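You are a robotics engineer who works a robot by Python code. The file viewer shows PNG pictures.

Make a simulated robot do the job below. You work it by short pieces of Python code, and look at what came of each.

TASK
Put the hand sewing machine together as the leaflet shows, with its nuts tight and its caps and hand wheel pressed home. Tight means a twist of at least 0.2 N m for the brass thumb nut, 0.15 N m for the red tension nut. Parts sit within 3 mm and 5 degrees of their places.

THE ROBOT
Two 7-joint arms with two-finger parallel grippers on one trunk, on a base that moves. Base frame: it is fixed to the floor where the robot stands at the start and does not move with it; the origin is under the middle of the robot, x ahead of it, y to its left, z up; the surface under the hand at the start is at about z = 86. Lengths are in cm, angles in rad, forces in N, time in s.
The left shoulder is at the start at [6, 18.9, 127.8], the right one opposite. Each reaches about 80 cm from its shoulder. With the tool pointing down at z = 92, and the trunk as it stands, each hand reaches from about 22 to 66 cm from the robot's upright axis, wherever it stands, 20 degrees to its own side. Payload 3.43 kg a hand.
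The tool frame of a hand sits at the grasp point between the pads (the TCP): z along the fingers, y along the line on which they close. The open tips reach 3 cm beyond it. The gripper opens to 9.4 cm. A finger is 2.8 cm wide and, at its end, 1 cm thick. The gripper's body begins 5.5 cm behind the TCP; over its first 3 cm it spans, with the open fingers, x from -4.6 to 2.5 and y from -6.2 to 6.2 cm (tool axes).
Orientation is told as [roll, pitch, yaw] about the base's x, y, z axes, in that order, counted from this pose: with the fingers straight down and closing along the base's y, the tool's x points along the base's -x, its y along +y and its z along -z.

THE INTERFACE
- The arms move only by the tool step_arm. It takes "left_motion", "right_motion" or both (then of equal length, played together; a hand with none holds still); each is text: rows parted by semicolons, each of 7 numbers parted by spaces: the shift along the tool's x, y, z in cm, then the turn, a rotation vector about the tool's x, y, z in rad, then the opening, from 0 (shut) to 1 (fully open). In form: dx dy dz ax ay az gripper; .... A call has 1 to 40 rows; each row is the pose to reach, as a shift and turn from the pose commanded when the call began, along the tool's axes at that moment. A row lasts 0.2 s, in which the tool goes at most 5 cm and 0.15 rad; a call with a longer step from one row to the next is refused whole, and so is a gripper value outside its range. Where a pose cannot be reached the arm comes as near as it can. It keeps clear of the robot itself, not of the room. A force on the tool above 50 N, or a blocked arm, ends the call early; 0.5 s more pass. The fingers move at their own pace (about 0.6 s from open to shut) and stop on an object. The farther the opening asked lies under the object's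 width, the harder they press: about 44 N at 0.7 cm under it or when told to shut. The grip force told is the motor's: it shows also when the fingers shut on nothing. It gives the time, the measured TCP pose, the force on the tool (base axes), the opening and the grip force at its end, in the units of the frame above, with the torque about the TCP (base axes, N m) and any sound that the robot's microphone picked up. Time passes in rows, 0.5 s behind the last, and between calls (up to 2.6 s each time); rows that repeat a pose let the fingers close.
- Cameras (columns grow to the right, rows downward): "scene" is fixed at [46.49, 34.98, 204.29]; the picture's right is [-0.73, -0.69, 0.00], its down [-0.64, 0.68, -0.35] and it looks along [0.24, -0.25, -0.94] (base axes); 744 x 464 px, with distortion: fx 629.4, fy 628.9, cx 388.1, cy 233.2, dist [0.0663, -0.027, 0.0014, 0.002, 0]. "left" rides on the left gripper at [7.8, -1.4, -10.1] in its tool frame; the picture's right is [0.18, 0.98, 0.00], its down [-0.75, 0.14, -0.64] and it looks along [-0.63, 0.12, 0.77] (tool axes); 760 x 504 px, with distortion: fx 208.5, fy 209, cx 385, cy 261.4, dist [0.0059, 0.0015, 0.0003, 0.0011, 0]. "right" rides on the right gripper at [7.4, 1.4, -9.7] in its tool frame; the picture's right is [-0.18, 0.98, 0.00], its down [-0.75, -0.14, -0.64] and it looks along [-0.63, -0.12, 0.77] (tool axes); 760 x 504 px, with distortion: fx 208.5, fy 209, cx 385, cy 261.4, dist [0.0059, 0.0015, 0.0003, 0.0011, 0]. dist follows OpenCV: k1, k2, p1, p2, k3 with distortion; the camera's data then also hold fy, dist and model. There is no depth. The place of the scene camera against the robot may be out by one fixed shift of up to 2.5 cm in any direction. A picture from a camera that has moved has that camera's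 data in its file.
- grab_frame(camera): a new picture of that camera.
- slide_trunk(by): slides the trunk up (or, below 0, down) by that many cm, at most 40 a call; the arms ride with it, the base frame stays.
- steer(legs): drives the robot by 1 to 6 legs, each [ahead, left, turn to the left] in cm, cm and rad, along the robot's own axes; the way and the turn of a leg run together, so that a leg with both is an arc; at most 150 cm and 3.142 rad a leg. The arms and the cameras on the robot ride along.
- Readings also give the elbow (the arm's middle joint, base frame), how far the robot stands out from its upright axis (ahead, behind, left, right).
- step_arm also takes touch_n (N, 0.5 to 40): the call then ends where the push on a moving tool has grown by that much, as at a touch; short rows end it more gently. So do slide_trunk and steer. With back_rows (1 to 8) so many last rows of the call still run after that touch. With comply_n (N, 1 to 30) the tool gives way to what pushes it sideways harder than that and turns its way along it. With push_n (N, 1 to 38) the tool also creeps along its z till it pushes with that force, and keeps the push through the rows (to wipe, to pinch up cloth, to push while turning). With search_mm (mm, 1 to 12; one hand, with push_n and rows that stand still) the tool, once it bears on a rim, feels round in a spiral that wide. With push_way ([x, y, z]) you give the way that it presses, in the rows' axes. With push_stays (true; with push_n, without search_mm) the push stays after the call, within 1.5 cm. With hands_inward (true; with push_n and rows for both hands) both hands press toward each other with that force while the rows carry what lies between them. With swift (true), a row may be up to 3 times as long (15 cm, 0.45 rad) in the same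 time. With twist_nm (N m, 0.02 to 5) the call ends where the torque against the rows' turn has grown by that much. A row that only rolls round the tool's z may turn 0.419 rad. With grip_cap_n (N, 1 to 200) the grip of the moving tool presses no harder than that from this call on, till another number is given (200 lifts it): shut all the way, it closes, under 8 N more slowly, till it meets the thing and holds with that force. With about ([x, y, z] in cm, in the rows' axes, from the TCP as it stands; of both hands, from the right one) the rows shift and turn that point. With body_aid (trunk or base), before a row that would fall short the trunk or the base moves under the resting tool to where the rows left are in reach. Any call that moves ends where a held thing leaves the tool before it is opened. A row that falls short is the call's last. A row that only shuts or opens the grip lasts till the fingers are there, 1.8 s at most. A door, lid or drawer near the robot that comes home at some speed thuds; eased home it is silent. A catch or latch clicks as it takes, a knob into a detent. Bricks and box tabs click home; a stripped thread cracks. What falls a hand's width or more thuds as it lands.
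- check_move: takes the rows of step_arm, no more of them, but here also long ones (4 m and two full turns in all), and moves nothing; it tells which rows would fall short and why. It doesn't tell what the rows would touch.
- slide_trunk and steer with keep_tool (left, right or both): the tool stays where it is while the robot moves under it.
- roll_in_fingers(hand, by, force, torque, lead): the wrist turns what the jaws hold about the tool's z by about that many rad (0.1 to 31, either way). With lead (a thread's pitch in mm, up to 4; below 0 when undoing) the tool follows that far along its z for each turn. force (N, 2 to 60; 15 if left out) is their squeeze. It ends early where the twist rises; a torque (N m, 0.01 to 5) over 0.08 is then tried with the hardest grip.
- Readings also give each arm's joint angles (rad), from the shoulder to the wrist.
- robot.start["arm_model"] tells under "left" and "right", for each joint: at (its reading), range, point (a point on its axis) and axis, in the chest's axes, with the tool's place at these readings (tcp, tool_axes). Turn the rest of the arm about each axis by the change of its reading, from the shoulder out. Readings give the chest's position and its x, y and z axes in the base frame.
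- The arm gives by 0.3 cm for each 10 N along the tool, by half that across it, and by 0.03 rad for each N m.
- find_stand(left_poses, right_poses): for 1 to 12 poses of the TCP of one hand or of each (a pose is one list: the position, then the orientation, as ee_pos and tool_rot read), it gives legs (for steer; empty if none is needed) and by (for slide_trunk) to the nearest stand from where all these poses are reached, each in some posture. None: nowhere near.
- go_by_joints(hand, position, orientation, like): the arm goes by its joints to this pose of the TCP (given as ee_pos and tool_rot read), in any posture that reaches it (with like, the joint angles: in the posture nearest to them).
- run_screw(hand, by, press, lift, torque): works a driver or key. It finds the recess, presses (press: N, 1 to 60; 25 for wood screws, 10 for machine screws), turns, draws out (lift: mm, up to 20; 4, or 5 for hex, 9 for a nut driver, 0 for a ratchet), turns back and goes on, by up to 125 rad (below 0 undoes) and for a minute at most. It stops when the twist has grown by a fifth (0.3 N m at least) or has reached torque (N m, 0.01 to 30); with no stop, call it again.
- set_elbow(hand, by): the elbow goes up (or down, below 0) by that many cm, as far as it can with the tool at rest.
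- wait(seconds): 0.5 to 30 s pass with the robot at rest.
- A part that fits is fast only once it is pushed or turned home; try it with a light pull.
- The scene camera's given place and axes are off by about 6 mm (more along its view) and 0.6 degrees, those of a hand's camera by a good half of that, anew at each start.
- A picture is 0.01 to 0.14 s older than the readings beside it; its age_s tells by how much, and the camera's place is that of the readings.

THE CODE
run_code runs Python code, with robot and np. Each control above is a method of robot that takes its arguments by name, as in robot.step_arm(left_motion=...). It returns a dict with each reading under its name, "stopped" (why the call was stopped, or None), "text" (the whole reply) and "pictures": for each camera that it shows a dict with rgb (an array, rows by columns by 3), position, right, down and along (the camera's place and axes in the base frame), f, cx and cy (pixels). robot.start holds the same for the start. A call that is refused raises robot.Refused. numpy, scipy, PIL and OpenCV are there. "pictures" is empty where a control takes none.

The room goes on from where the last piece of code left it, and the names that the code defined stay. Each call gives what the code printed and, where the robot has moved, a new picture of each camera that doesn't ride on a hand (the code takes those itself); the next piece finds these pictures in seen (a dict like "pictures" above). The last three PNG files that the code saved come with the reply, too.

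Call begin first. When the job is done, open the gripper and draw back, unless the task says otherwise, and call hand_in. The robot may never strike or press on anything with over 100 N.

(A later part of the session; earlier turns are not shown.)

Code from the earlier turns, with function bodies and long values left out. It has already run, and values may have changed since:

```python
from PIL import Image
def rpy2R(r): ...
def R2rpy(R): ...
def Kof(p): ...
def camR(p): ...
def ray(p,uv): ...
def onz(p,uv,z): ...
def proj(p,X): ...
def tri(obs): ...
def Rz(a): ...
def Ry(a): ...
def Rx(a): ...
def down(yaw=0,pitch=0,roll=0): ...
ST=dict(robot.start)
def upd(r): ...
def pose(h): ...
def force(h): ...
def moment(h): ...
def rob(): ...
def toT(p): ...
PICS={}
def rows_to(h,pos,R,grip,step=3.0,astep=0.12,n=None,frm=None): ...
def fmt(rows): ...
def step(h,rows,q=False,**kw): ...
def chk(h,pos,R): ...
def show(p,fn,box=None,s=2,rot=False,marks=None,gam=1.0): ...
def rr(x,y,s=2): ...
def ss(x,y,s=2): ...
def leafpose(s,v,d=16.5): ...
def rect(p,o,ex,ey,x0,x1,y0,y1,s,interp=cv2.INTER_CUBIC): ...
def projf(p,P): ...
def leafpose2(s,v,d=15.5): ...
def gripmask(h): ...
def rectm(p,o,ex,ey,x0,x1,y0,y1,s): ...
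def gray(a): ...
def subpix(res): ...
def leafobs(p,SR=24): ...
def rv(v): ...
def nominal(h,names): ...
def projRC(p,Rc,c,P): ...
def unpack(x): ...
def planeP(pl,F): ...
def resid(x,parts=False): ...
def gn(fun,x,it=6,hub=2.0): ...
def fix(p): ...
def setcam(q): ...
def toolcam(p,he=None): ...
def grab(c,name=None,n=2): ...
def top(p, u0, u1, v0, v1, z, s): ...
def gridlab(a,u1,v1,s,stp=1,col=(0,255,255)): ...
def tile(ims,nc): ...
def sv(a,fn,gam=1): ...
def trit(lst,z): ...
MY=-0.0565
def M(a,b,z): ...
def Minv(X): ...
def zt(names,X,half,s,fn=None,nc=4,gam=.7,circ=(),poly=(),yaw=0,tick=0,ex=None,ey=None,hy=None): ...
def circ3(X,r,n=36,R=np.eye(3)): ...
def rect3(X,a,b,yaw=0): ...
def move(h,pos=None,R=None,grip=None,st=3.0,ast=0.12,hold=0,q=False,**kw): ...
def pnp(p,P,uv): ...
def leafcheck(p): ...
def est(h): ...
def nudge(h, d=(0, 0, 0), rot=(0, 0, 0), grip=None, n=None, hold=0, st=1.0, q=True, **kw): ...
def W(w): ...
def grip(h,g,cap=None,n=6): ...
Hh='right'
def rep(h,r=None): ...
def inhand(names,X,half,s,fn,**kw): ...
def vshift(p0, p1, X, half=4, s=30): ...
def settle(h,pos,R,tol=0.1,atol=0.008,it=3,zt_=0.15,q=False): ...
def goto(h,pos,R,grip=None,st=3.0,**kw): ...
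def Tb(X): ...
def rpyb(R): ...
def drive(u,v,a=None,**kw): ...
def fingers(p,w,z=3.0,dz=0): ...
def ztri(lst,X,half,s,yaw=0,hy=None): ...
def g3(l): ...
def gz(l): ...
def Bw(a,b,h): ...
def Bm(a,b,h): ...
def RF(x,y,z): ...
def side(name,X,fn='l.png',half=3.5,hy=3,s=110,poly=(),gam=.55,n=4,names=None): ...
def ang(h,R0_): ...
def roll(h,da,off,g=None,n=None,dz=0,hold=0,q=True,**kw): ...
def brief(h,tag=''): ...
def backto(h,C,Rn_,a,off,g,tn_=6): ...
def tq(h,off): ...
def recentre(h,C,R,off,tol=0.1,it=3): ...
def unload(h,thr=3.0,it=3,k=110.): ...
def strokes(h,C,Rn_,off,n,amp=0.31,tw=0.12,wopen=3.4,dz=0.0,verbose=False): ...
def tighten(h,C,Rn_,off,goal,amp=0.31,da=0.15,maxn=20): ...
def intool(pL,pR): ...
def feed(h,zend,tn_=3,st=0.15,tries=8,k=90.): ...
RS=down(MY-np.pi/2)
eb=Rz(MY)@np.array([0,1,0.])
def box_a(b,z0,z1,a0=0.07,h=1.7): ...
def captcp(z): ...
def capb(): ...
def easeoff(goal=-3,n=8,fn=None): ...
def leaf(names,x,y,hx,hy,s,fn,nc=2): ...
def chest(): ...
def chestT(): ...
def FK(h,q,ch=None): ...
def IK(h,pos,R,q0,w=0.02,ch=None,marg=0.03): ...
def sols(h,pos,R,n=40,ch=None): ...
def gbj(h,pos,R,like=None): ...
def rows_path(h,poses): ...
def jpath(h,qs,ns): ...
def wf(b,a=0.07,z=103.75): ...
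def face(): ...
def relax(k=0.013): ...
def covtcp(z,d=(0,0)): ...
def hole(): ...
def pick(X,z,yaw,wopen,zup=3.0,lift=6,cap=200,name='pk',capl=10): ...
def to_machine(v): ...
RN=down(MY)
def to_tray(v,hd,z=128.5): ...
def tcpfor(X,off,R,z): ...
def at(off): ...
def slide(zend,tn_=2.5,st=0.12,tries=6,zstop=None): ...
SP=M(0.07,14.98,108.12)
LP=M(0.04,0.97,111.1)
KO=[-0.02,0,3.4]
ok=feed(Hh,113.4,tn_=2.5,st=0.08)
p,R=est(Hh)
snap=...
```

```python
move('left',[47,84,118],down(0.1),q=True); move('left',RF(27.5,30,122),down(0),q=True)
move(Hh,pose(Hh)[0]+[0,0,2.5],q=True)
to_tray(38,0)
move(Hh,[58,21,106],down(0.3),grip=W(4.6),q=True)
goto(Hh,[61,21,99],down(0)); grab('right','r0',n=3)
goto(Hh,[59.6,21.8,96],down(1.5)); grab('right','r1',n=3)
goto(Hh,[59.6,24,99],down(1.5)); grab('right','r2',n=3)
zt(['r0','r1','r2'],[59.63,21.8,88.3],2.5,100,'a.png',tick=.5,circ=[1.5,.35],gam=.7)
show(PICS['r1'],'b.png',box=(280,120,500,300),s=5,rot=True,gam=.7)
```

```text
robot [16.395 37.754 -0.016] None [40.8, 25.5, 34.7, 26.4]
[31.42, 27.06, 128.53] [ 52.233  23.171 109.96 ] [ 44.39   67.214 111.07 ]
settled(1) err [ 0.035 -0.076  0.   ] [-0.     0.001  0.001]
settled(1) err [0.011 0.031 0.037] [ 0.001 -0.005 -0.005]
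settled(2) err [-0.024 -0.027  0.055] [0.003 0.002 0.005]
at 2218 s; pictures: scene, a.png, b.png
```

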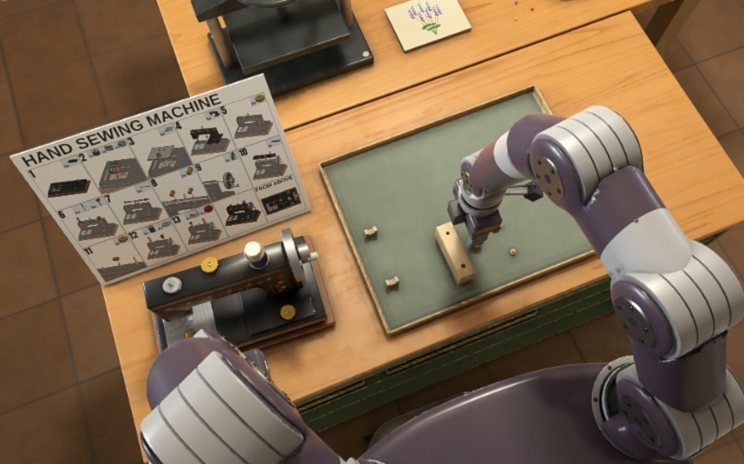

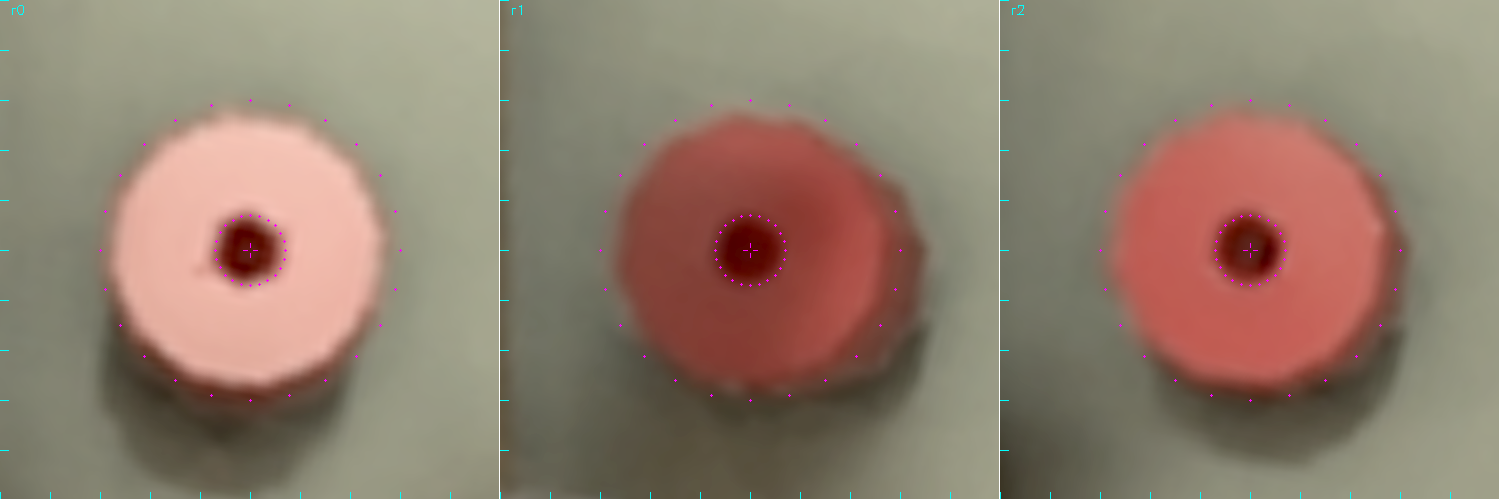

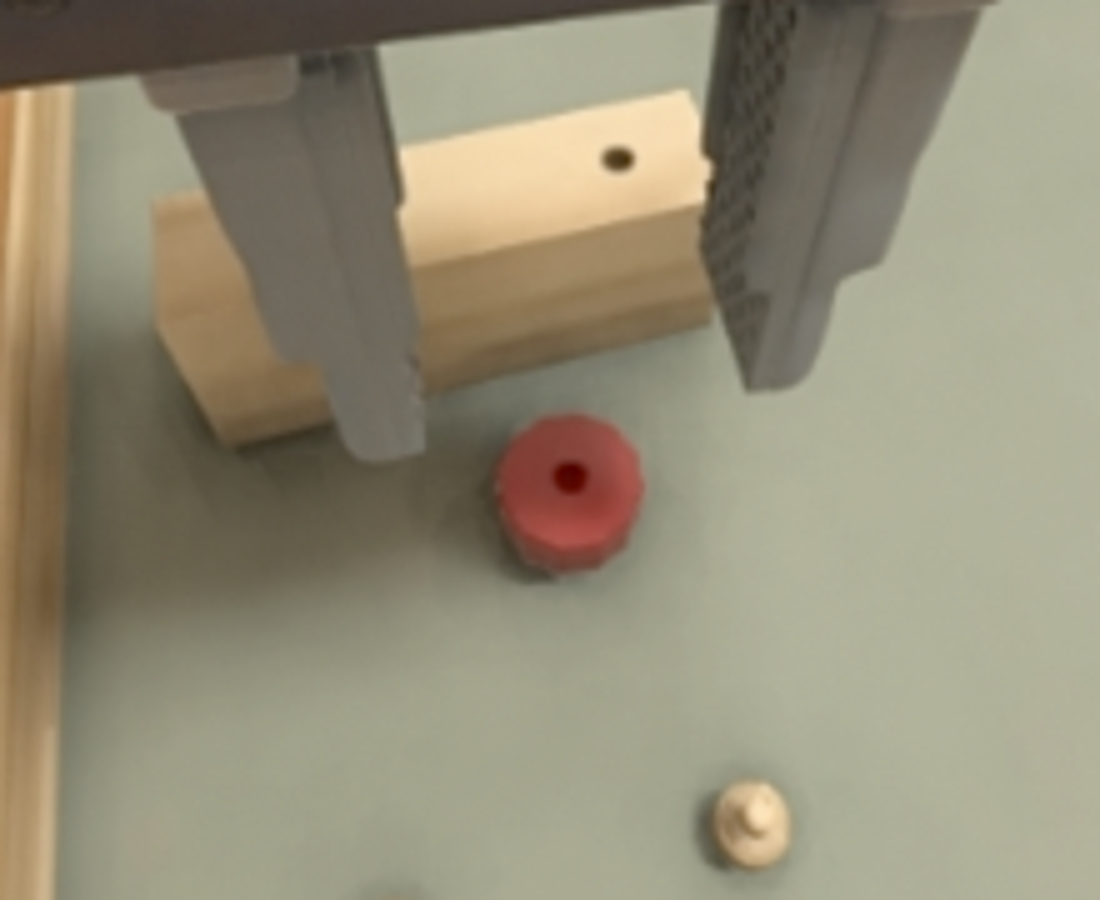

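```python
P,e=ztri([('r0',246,250),('r1',250,249),('r2',249,248)],[59.63,21.8,88.3],2.5,100); print(P,e)
move(Hh,[59.64,21.8,96],down(1.57),q=True)
pg=pick(P,89.9,1.57,4.3,zup=3.0,lift=8,name='r3')
zr=pg[2]-88.28; zrb=pg[2]-86.34; print(zr,zrb)
inhand(['r30','r31','r32'],[0,0,zr],2.2,110,'a.png',tick=.5,circ=[1.37,.33],gam=.7)
```

```text
[59.655 21.836 88.214] [0.  0.1 0. ]
settled(3) err [0.096 0.015 0.072] [-0.    -0.002  0.001]
z [59.75 21.88 89.97] F [-0.5  0.1  1. ] M [ 0.   -0.01  0.02] 
settled(3) err [-0.116  0.018  0.081] [-0.001 -0.002  0.001]
right t=2227.6 p=[59.54 21.89 90.03] rpy=[0.003 0.001 1.571] F=[-0.3 -0.3  0.7] M=[-0.   -0.02  0.01] w=2.73 g=10.3
right t=2228.3 p=[59.54 21.86 90.05] rpy=[0.005 0.001 1.571] F=[ 0.4 -0.3  0.2] M=[-0.01 -0.   -0.01] w=2.68 g=42.7
gripped at [59.556 21.898 89.937] [0.004 0.    1.57 ]
right t=2230.4 p=[59.65 21.93 98.05] rpy=[0.005 0.001 1.571] F=[-0.4  0.9  0. ] M=[-0.01 -0.    0.  ] w=2.68 g=43.3
1.657257651995863 3.597257651995861
at 2230 s; pictures: scene, a.png
```

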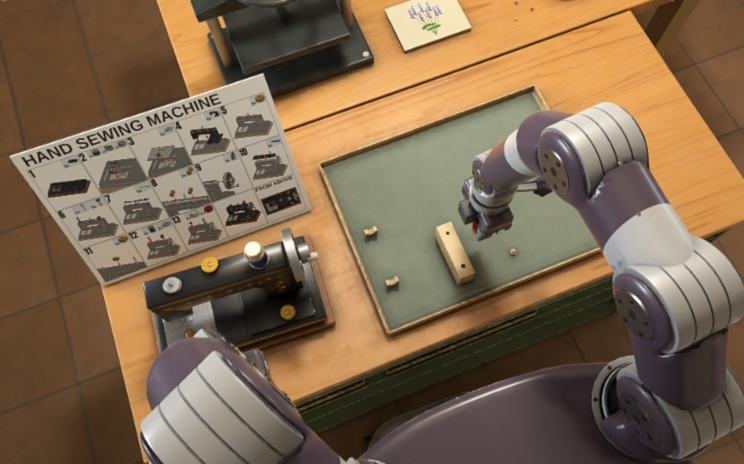

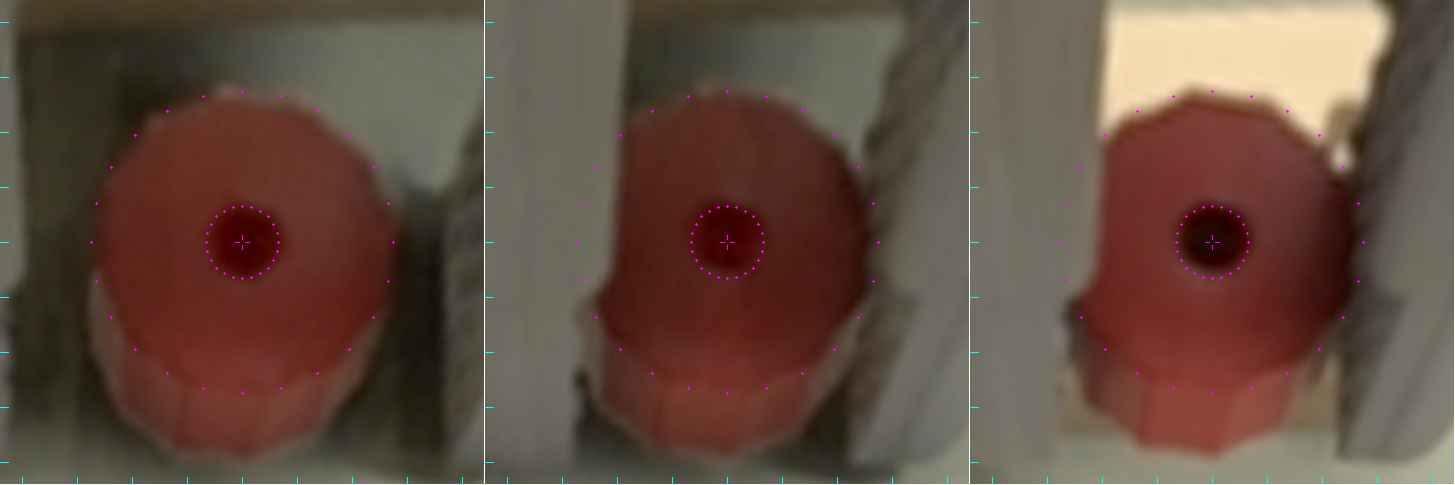

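```python
move(Hh,[59,21,106],down(0.5),q=True)
to_machine(80)
RO=[-0.04,0,3.6]
move(Hh,tcpfor(SP,RO,RN,120),RN,q=True)
goto(Hh,tcpfor(SP,RO,RN,115),RN); grab('right','r4',n=3)
goto(Hh,tcpfor(SP,RO,RN,112.2),RN,tol=0.05,atol=0.006,it=4); print(at(RO))
move('left',[48,96,118],down(-0.2),q=True); move('left',[52,91,106],down(0.0),q=True); grab('left','r5l',n=3)
ok=feed(Hh,110.2,tn_=2.5,st=0.08); print(ok,at(RO))
grab('left','r6l',n=3); grab('right','r6',n=3)
zt(['r4','r6'],SP,2.5,130,'a.png',tick=.5,circ=[.3],yaw=MY,gam=.7)
side('r5l',SP,'l.png',names=['r5l','r6l'],half=3.5,hy=3.5,s=110,poly=[circ3(SP,.3)])
```

```text
robot [16.79  79.81  -0.019] None [40.7, 25.9, 34.6, 26.5]
right t=2241.9 p=[ 52.06  64.88 121.31] rpy=[ 0.001 -0.001 -0.719] F=[ 0.5 -0.5  0.1] M=[-0.02  0.02 -0.01] w=2.68 g=42.5
settled(1) err [-0.031 -0.012  0.02 ] [-0.003 -0.002 -0.   ]
settled(4) err [-0.075 -0.054 -0.089] [ 0.007  0.004 -0.002]
[ -0.018  14.945 108.511]
right t=2253.9 p=[ 64.79  74.06 111.54] rpy=[ 0.006  0.005 -0.058] F=[-0.1  0.  -0.1] M=[-0.04 -0.03  0.  ] w=2.68 g=43.6 | stopped in row 10 (right hand): the force on the tool changed by as much as was asked; the commanded pose now lies on the row's line, as far along as the tool got
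z [ 64.79  74.04 111.5 ] F [-0.1  0.  -0.1] M [-0.04 -0.03  0.  ] stop
False [  0.052  14.865 107.905]
at 2254 s; pictures: scene, a.png, l.png
```

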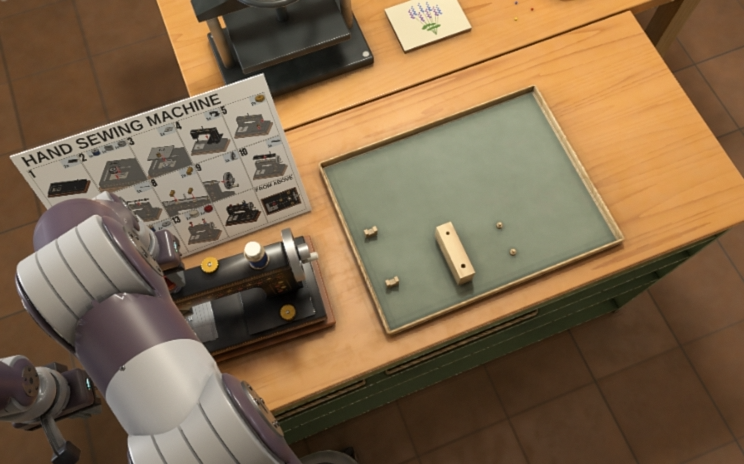

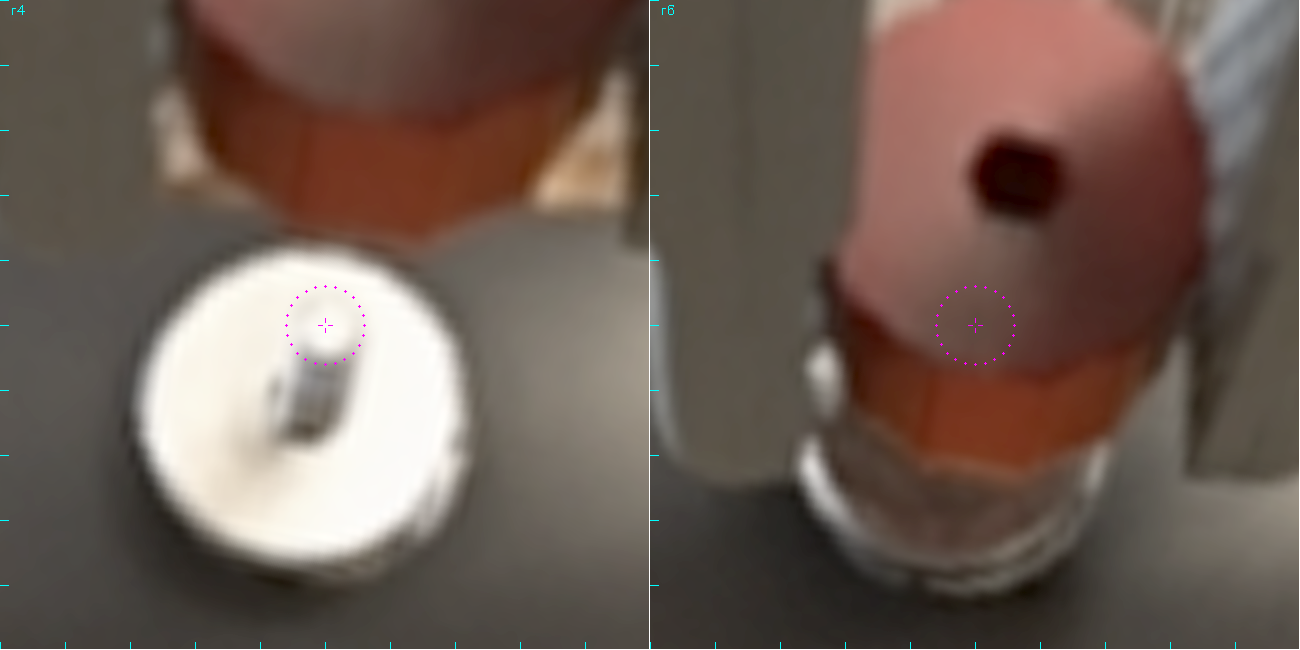

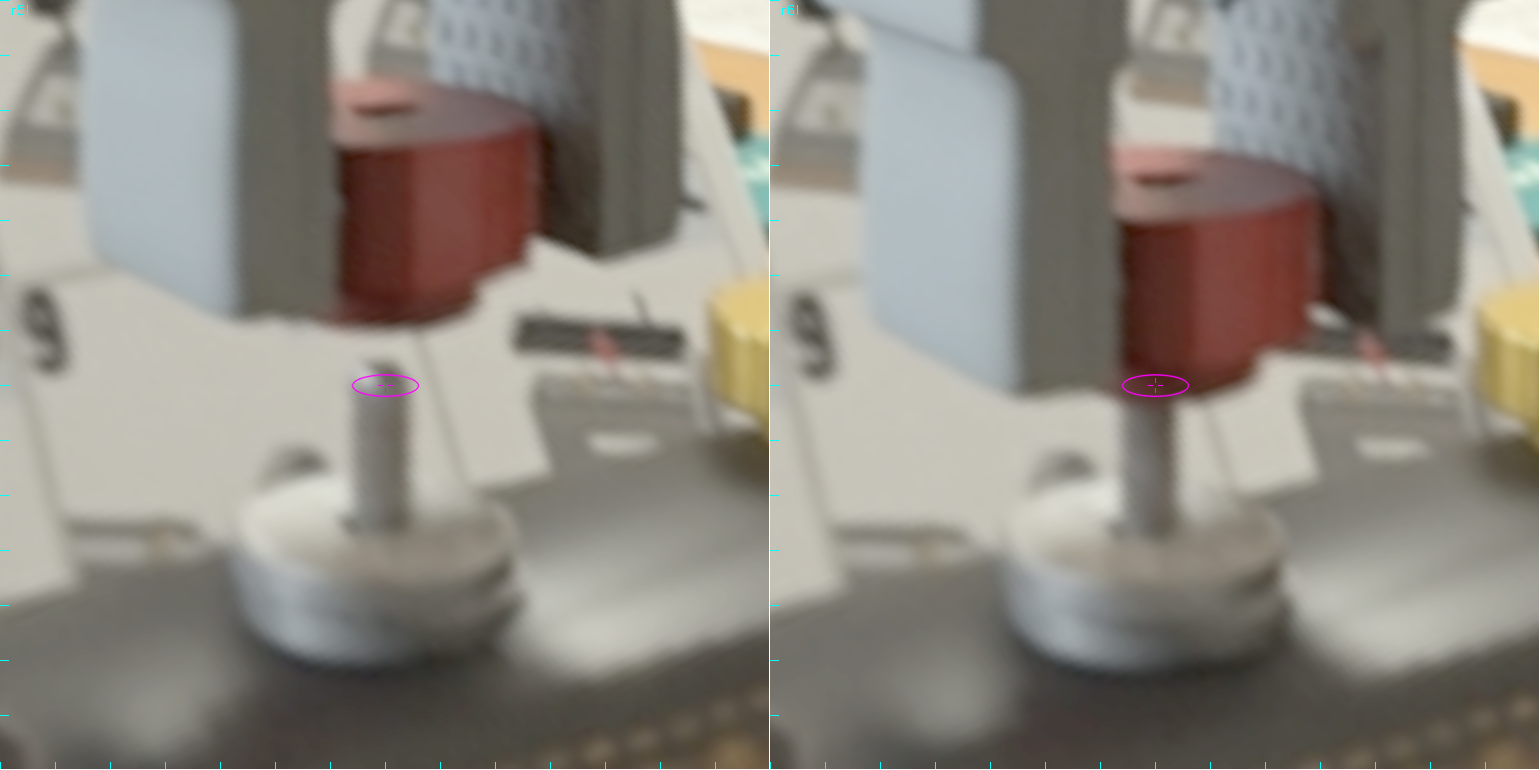

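```python
nudge(Hh,0.09*eb+[0,0,0.03],hold=1); print(at(RO),force(Hh))
ok=feed(Hh,110.2,tn_=2.5,st=0.08); print(ok,at(RO))
if not ok and at(RO)[2]>107.7:
    r=step(Hh,[[0,0,0,0,0,0,0]]*5,push_n=4,search_mm=1.5); print(at(RO))
grab('left','r7l',n=3); grab('right','r7',n=3)
side('r5l',SP,'l.png',names=['r6l','r7l'],half=3.5,hy=3.5,s=110,poly=[circ3(SP,.3)])
```

```text
[  0.066  14.912 107.855] [ 0.658 -0.683  0.5  ]
right t=2257.7 p=[ 64.7   74.15 110.5 ] rpy=[ 0.006  0.004 -0.058] F=[ 0.9  2.3 -1. ] M=[-0.02 -0.05 -0.01] w=2.68 g=42.8 | stopped in row 13 (right hand): the force on the tool changed by as much as was asked; the commanded pose now lies on the row's line, as far along as the tool got
z [ 64.78  74.17 110.48] F [ 0.9  2.3 -1. ] M [-0.02 -0.05 -0.01] stop
False [  0.04   14.993 106.884]
at 2258 s; pictures: scene, l.png
```

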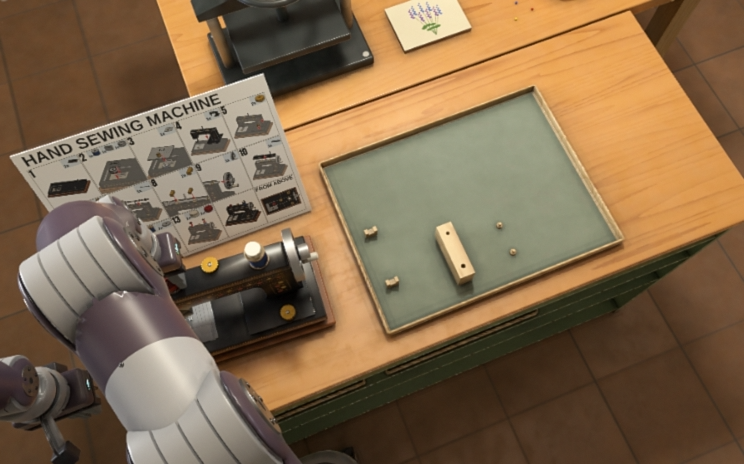

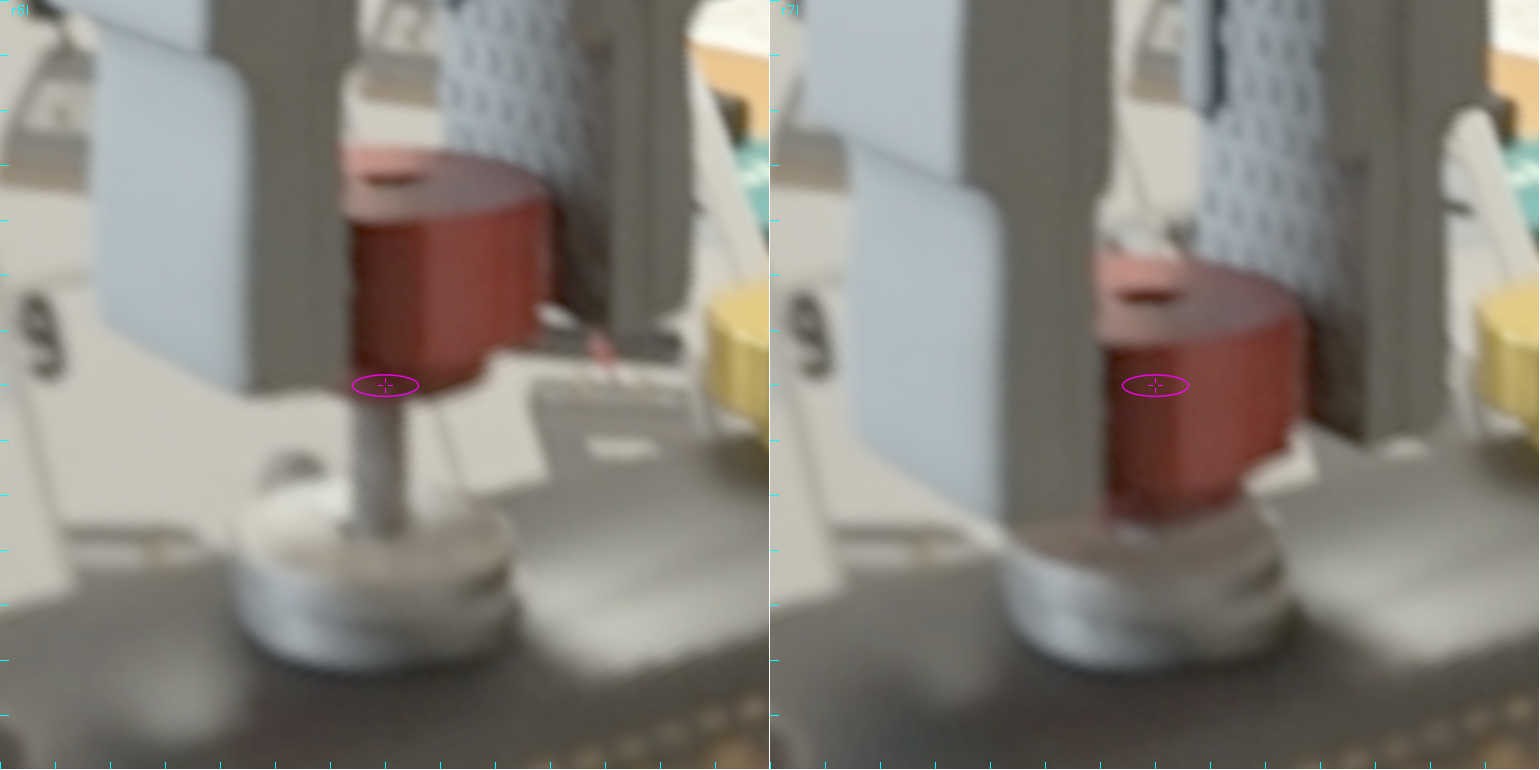

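```python
r=step(Hh,[[0,0,0,0,0,0,0]]*6,push_n=3); brief(Hh); print(at(RO))
for i in range(3):
    r=roll(Hh,0.48,0,n=5,twist_nm=0.15,dz=0.008); brief(Hh,str(r.get('stopped'))); unload(Hh,3)
    if r.get('stopped'): break
CR=M(0.06,14.98,0); zz=est(Hh)[0][2]-0.03; print(zz)
if not r.get('stopped'):
  for i in range(4):
    r=strokes(Hh,[CR[0],CR[1],zz],RN,0,1,amp=1.4,tw=0.11,wopen=3.7,dz=0.045,verbose=True); zz-=0.045
    if r.get('stopped'): break
roll(Hh,0,0,n=1)
grab('left','r8l',n=3)
side('r5l',SP,'l.png',names=['r7l','r8l'],half=3.5,hy=3.5,s=110,poly=[circ3(SP,.3)])
```

```text
right t=2259.2 p=[ 64.7   74.15 110.5 ] rpy=[ 0.006  0.005 -0.058] F=[0.4 1.7 2.2] M=[-0.01 -0.05 -0.02] w=2.68 g=43.3
 ang=0.00 c=[ 64.7   74.15 110.5 ] F=[0.4 1.7 2.2] M=[-0.01  -0.049 -0.02 ] w=2.68
[  0.035  14.993 106.881]
None ang=0.48 c=[ 64.71  74.17 110.49] F=[-2.1  0.1  1.4] M=[ 0.022 -0.045  0.04 ] w=2.68
None ang=0.96 c=[ 64.7   74.18 110.49] F=[-0.4  2.8  4.3] M=[ 0.067 -0.001 -0.02 ] w=2.68
None ang=1.44 c=[ 64.72  74.18 110.48] F=[0.9 1.4 1.5] M=[ 0.009 -0.018  0.04 ] w=2.68
110.40996420974562
0 w=2.64 Fshut=[-2.  -0.9 -0.4] ang=1.40 c=[ 64.7   74.27 110.49] F=[-4.4  3.8  0. ] T=-0.030
0 w=2.66 Fshut=[ 0.2 -0.4 -0.4] ang=1.40 c=[ 64.87  74.17 110.35] F=[-2.2  0.2 -2.7] T=0.000
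0 w=2.6 Fshut=[ 0.5 -2.2  0.5] ang=1.40 c=[ 64.79  74.27 110.34] F=[ 0.3  1.5 -1.4] T=-0.010
0 w=2.66 Fshut=[-1.   2.5  0.8] ang=1.41 c=[ 64.82  74.19 110.29] F=[-0.2  1.7  1.8] T=-0.000
at 2308 s; pictures: scene, l.png
```

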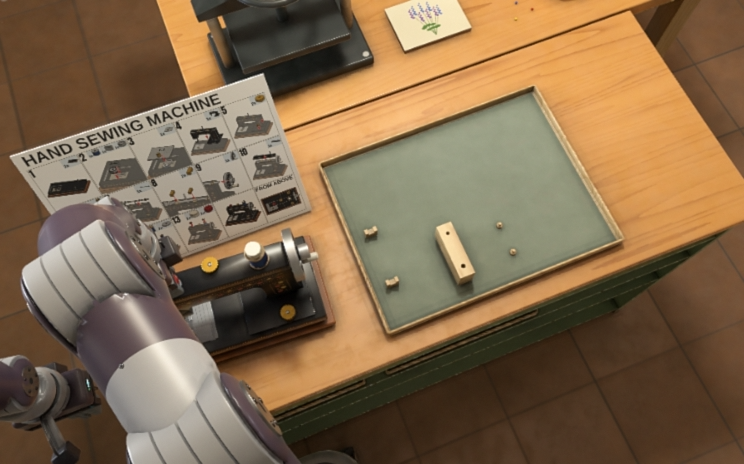

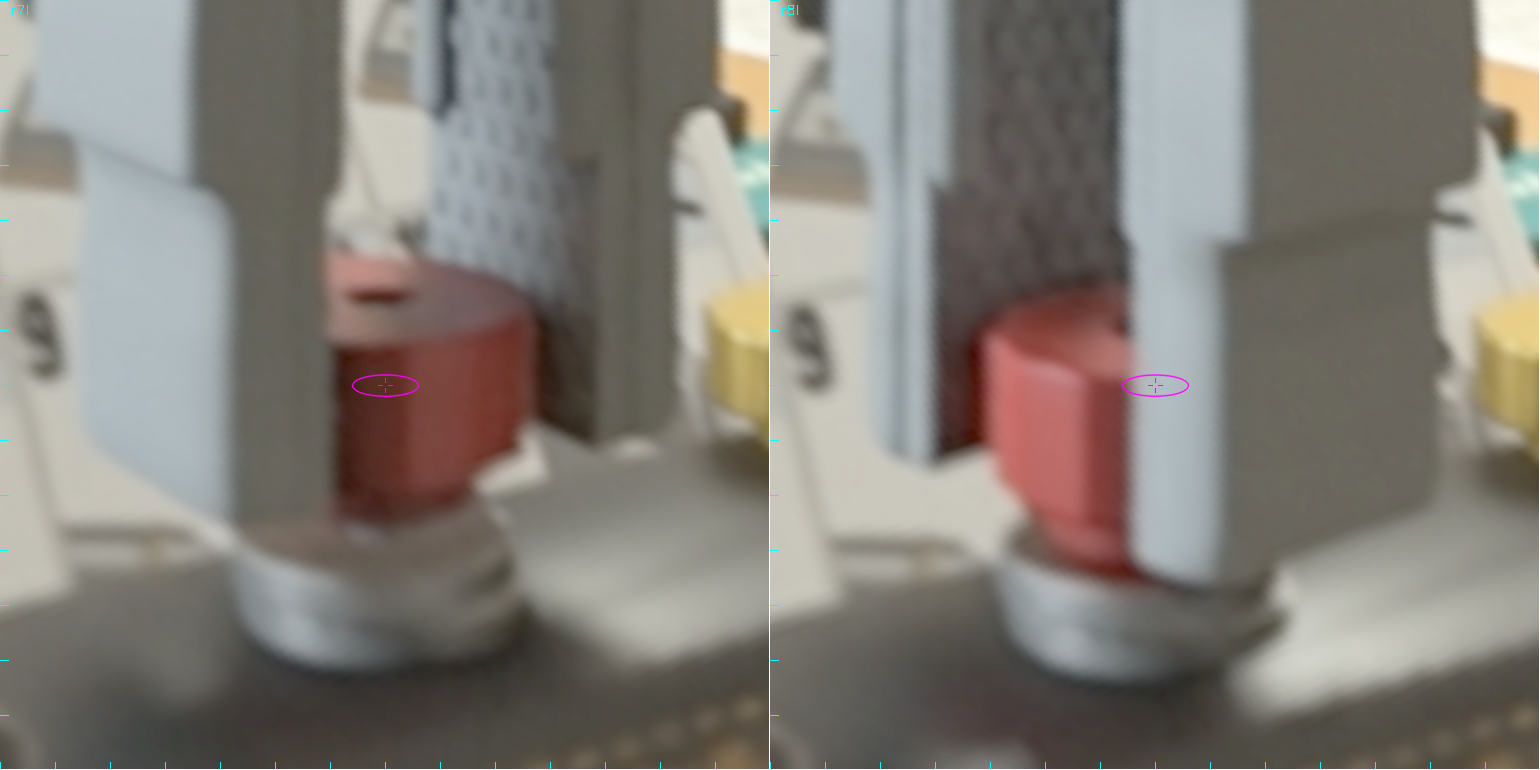

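```python
for i in range(6):
    r=strokes(Hh,[CR[0],CR[1],max(zz,110.1)],RN,0,1,amp=1.4,tw=0.11,wopen=3.7,dz=0.04,verbose=True); zz-=0.045
    if r.get('stopped'): break
grab('left','r9l',n=3)
side('r5l',SP,'l.png',names=['r8l','r9l'],half=3.5,hy=3.5,s=110,poly=[circ3(SP,.3)])
```

```text
0 w=2.58 Fshut=[-3.1  1.8  1.2] ang=1.40 c=[ 64.71  74.22 110.3 ] F=[ 0.7  3.3 -0.8] T=0.010
0 w=2.63 Fshut=[ 0.2 -0.4 -0.9] ang=1.39 c=[ 64.82  74.27 110.23] F=[0.6 1.7 0.7] T=-0.080
right t=2340.6 p=[ 64.83  74.1  110.3 ] rpy=[0.    0.    1.134] F=[-0.2 -1.1  1.5] M=[-0.   -0.01 -0.04] w=2.57 g=44.2 | stopped in row 3 (right hand): the torque grew by the amount asked; the commanded pose is now the measured one
0 w=2.57 Fshut=[ 0.4 -0.6 -0.1] ang=-1.19 c=[ 64.83  74.1  110.3 ] F=[-0.2 -1.1  1.5] T=0.040
at 2341 s; pictures: scene, l.png
```

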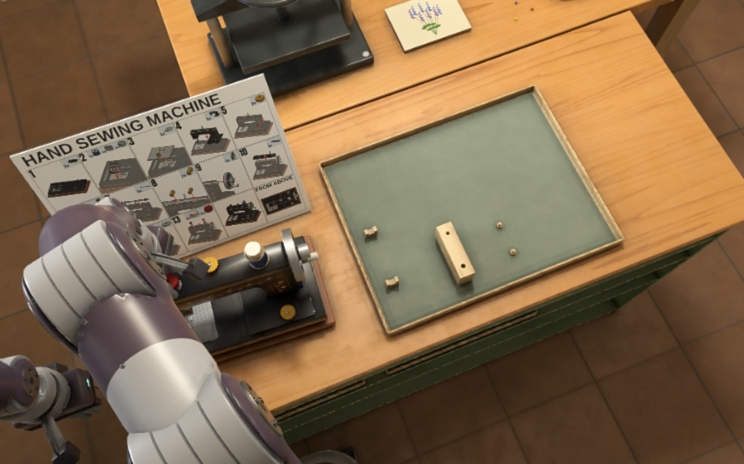

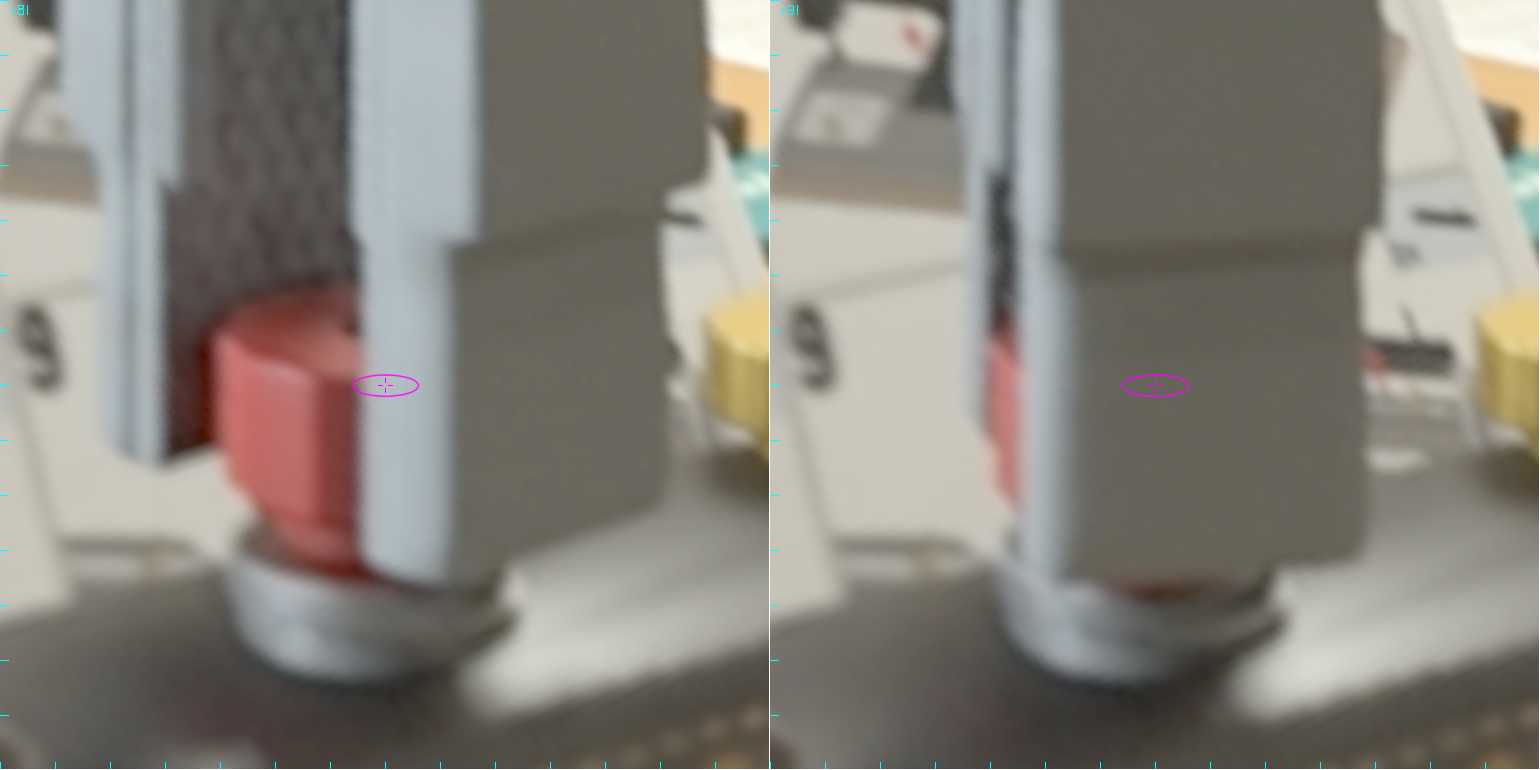

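```python
Ts=[]
for i in range(14):
    r=roll(Hh,0.13,0,n=5,twist_nm=0.33); T=-tq(Hh,0); Ts.append(T)
    print(f"ang={ang(Hh,RN):.3f} T={T:.3f} F={force(Hh).round(1)} w={ST['right_gripper_width']}",[l for l in r['text'].split('\n') if 'heard' in l or 'stopped' in l])
    if r.get('stopped') or T>0.28 or (len(Ts)>1 and np.mean(Ts[-2:])>0.22): break
    unload(Hh,5)
```

```text
ang=-1.066 T=0.080 F=[-0.9 -3.1  0.2] w=2.57 []
ang=-0.930 T=0.100 F=[-1.1 -4.5  2.4] w=2.57 []
ang=-0.809 T=0.110 F=[-0.3 -1.5 -0.7] w=2.57 []
ang=-0.675 T=0.150 F=[0.1 0.6 1.3] w=2.57 []
ang=-0.546 T=0.160 F=[-2.2  0.2 -0.6] w=2.57 []
ang=-0.413 T=0.160 F=[-2.6  1.5  2.4] w=2.57 []
ang=-0.285 T=0.160 F=[ 0.3  2.5 -0.5] w=2.57 []
ang=-0.159 T=0.220 F=[-3.1  0.9  1.4] w=2.57 []
ang=-0.026 T=0.190 F=[-2.   2.6  0.7] w=2.57 []
ang=0.102 T=0.220 F=[-2.5  2.6  0. ] w=2.57 []
ang=0.233 T=0.250 F=[-1.6  2.4 -0.3] w=2.57 []
at 2354 s; pictures: scene
```

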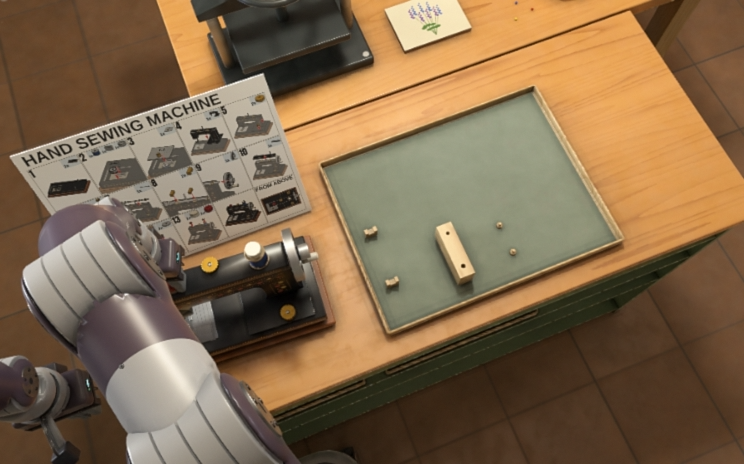

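```python
grip(Hh,W(4.0),n=4)
nudge(Hh,[0,0,9],st=1.5,hold=2); rep(Hh)
grab('left','f0l',n=4)
side('f0l',SP-[0,0,0.5],'l.png',names=['f0l'],half=4,hy=3,s=120,gam=.7)
move('left',[48,96,118],down(0.0),q=True); move('left',RF(27.5,30,122),down(0),q=True)
goto(Hh,M(0,3,124),RS); grab('right','f1',n=4)
move(Hh,[52,66,120],down(-0.6),q=True)
goto(Hh,[49,72,113],down(0.75)); grab('right','f2',n=4)
show(PICS['f1'],'a.png',s=2,rot=True,gam=.7); show(PICS['f2'],'b.png',s=2,rot=True,gam=.7)
```

```text
right t=2355.2 p=[ 64.84  74.13 110.29] rpy=[-0.001  0.003 -0.294] F=[ 0.4 -0.1  0. ] M=[-0.03  0.02 -0.04] w=4.01 g=0.1
right t=2356.9 p=[ 64.75  74.07 119.32] rpy=[-0.001  0.003 -0.294] F=[-0.1 -0.6 -0.6] M=[0.04 0.04 0.03] w=4.01 g=0.1
settled(1) err [-0.051 -0.007 -0.111] [ 0.002 -0.002 -0.   ]
settled(2) err [ 0.004  0.033 -0.024] [0.001 0.003 0.003]
at 2370 s; pictures: scene, l.png, a.png, b.png
```

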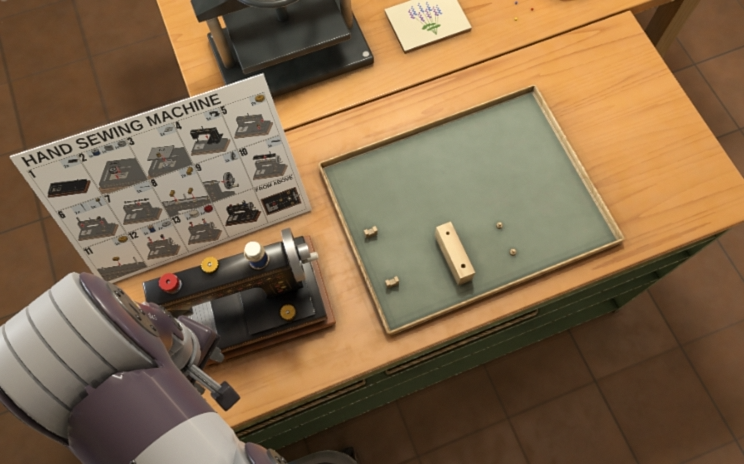

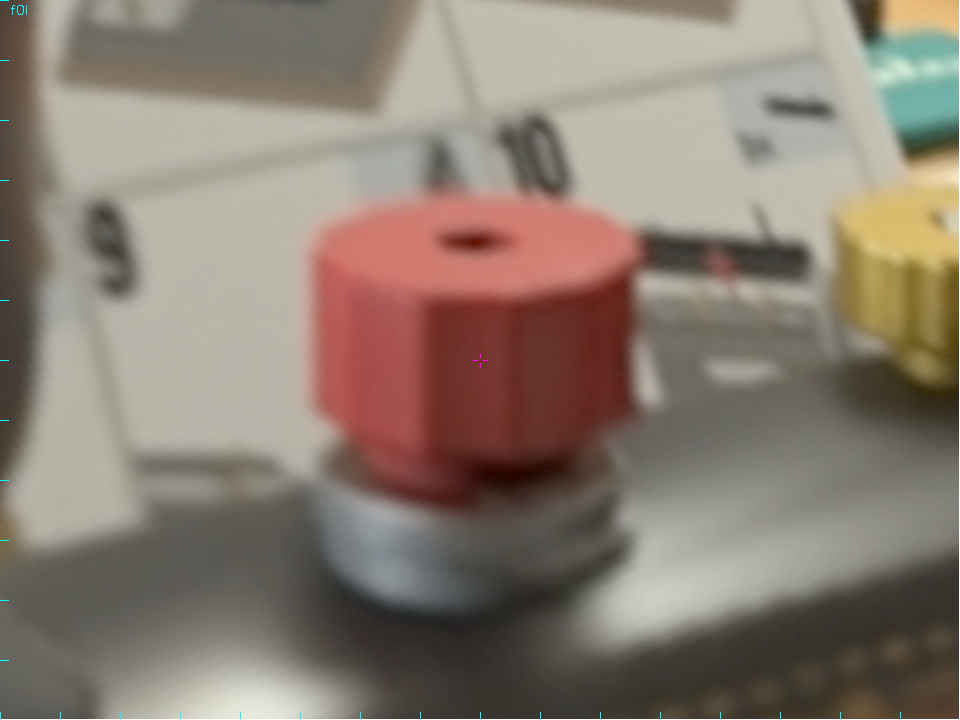

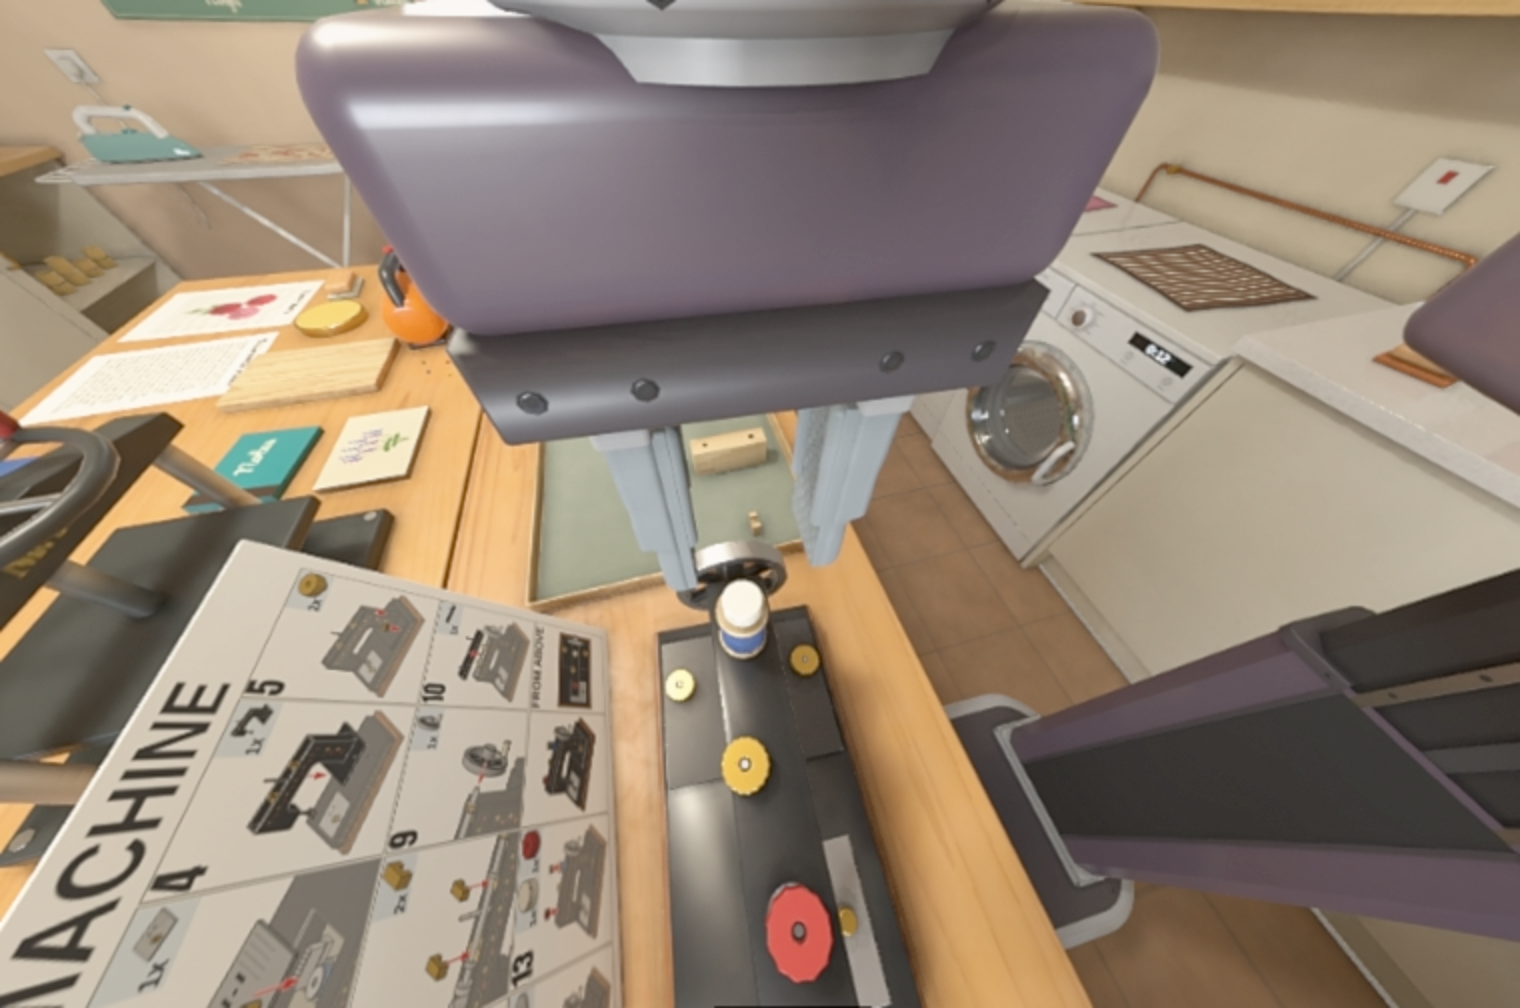

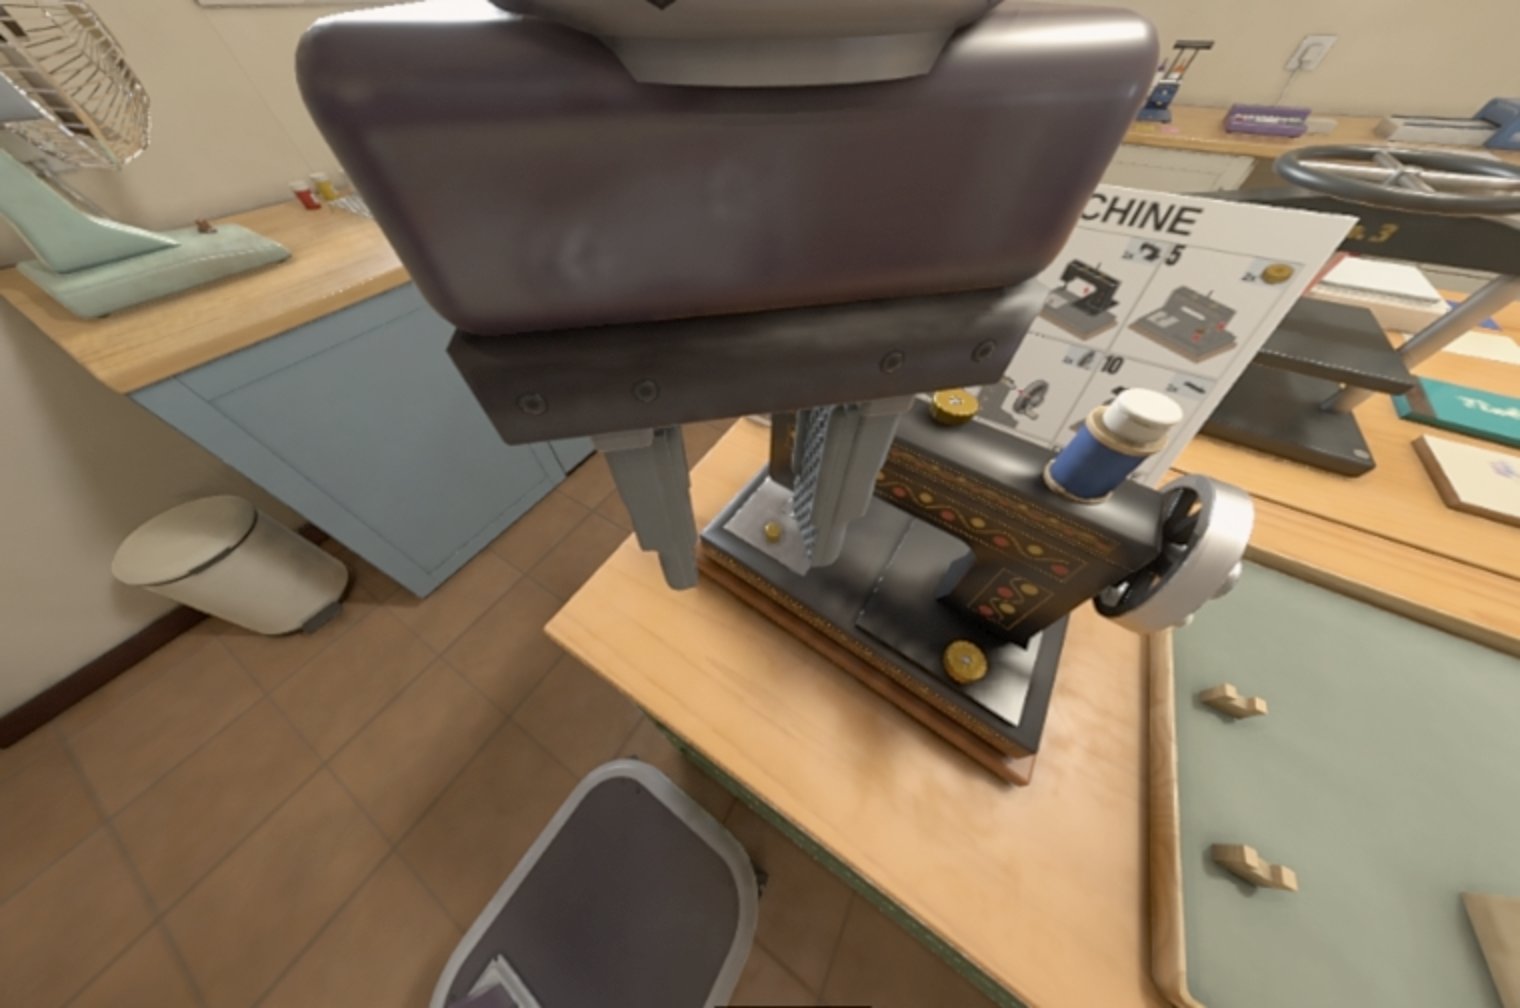

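```python
move(Hh,[47,66,122],down(0.2),q=True)
move(Hh,RF(30,-20,122),down(0),grip=1.0,q=True,hold=3)
grip('left',1.0,n=4)
drive(4,60)
upd(robot.wait(seconds=2)); rep(Hh); rep('left')
fs=robot.grab_frame(camera='scene'); fs=fs['pictures']['scene'] if 'pictures' in fs else fs
s0=robot.start['pictures']['scene']['rgb']
Image.fromarray(np.vstack([s0,fs['rgb']])).resize((1116,1392),Image.BICUBIC).save('a.png')
Image.fromarray(fs['rgb']).crop((120,190,360,390)).resize((1200,1000),Image.BICUBIC).save('b.png')
```

```text
left t=2375.1 p=[ 44.83 109.53 122.17] rpy=[0.001 0.001 0.001] F=[-0.6 -0.2 -0.1] M=[-0.01 -0.05 -0.01] w=9.4 g=0.0
robot [ 3.953 60.405 -0.007] None [35.0, 25.0, 36.2, 26.4]
right t=2379.2 p=[ 34.2   40.07 122.02] rpy=[0.    0.005 0.008] F=[ 0.4 -0.4  0.1] M=[-0.02  0.    0.  ] w=9.41 g=0.1
left t=2379.2 p=[ 32.03  90.28 122.18] rpy=[0.003 0.002 0.01 ] F=[0.8 0.  0.2] M=[0.01 0.03 0.02] w=9.4 g=0.1
at 2379 s; pictures: scene, a.png, b.png
```

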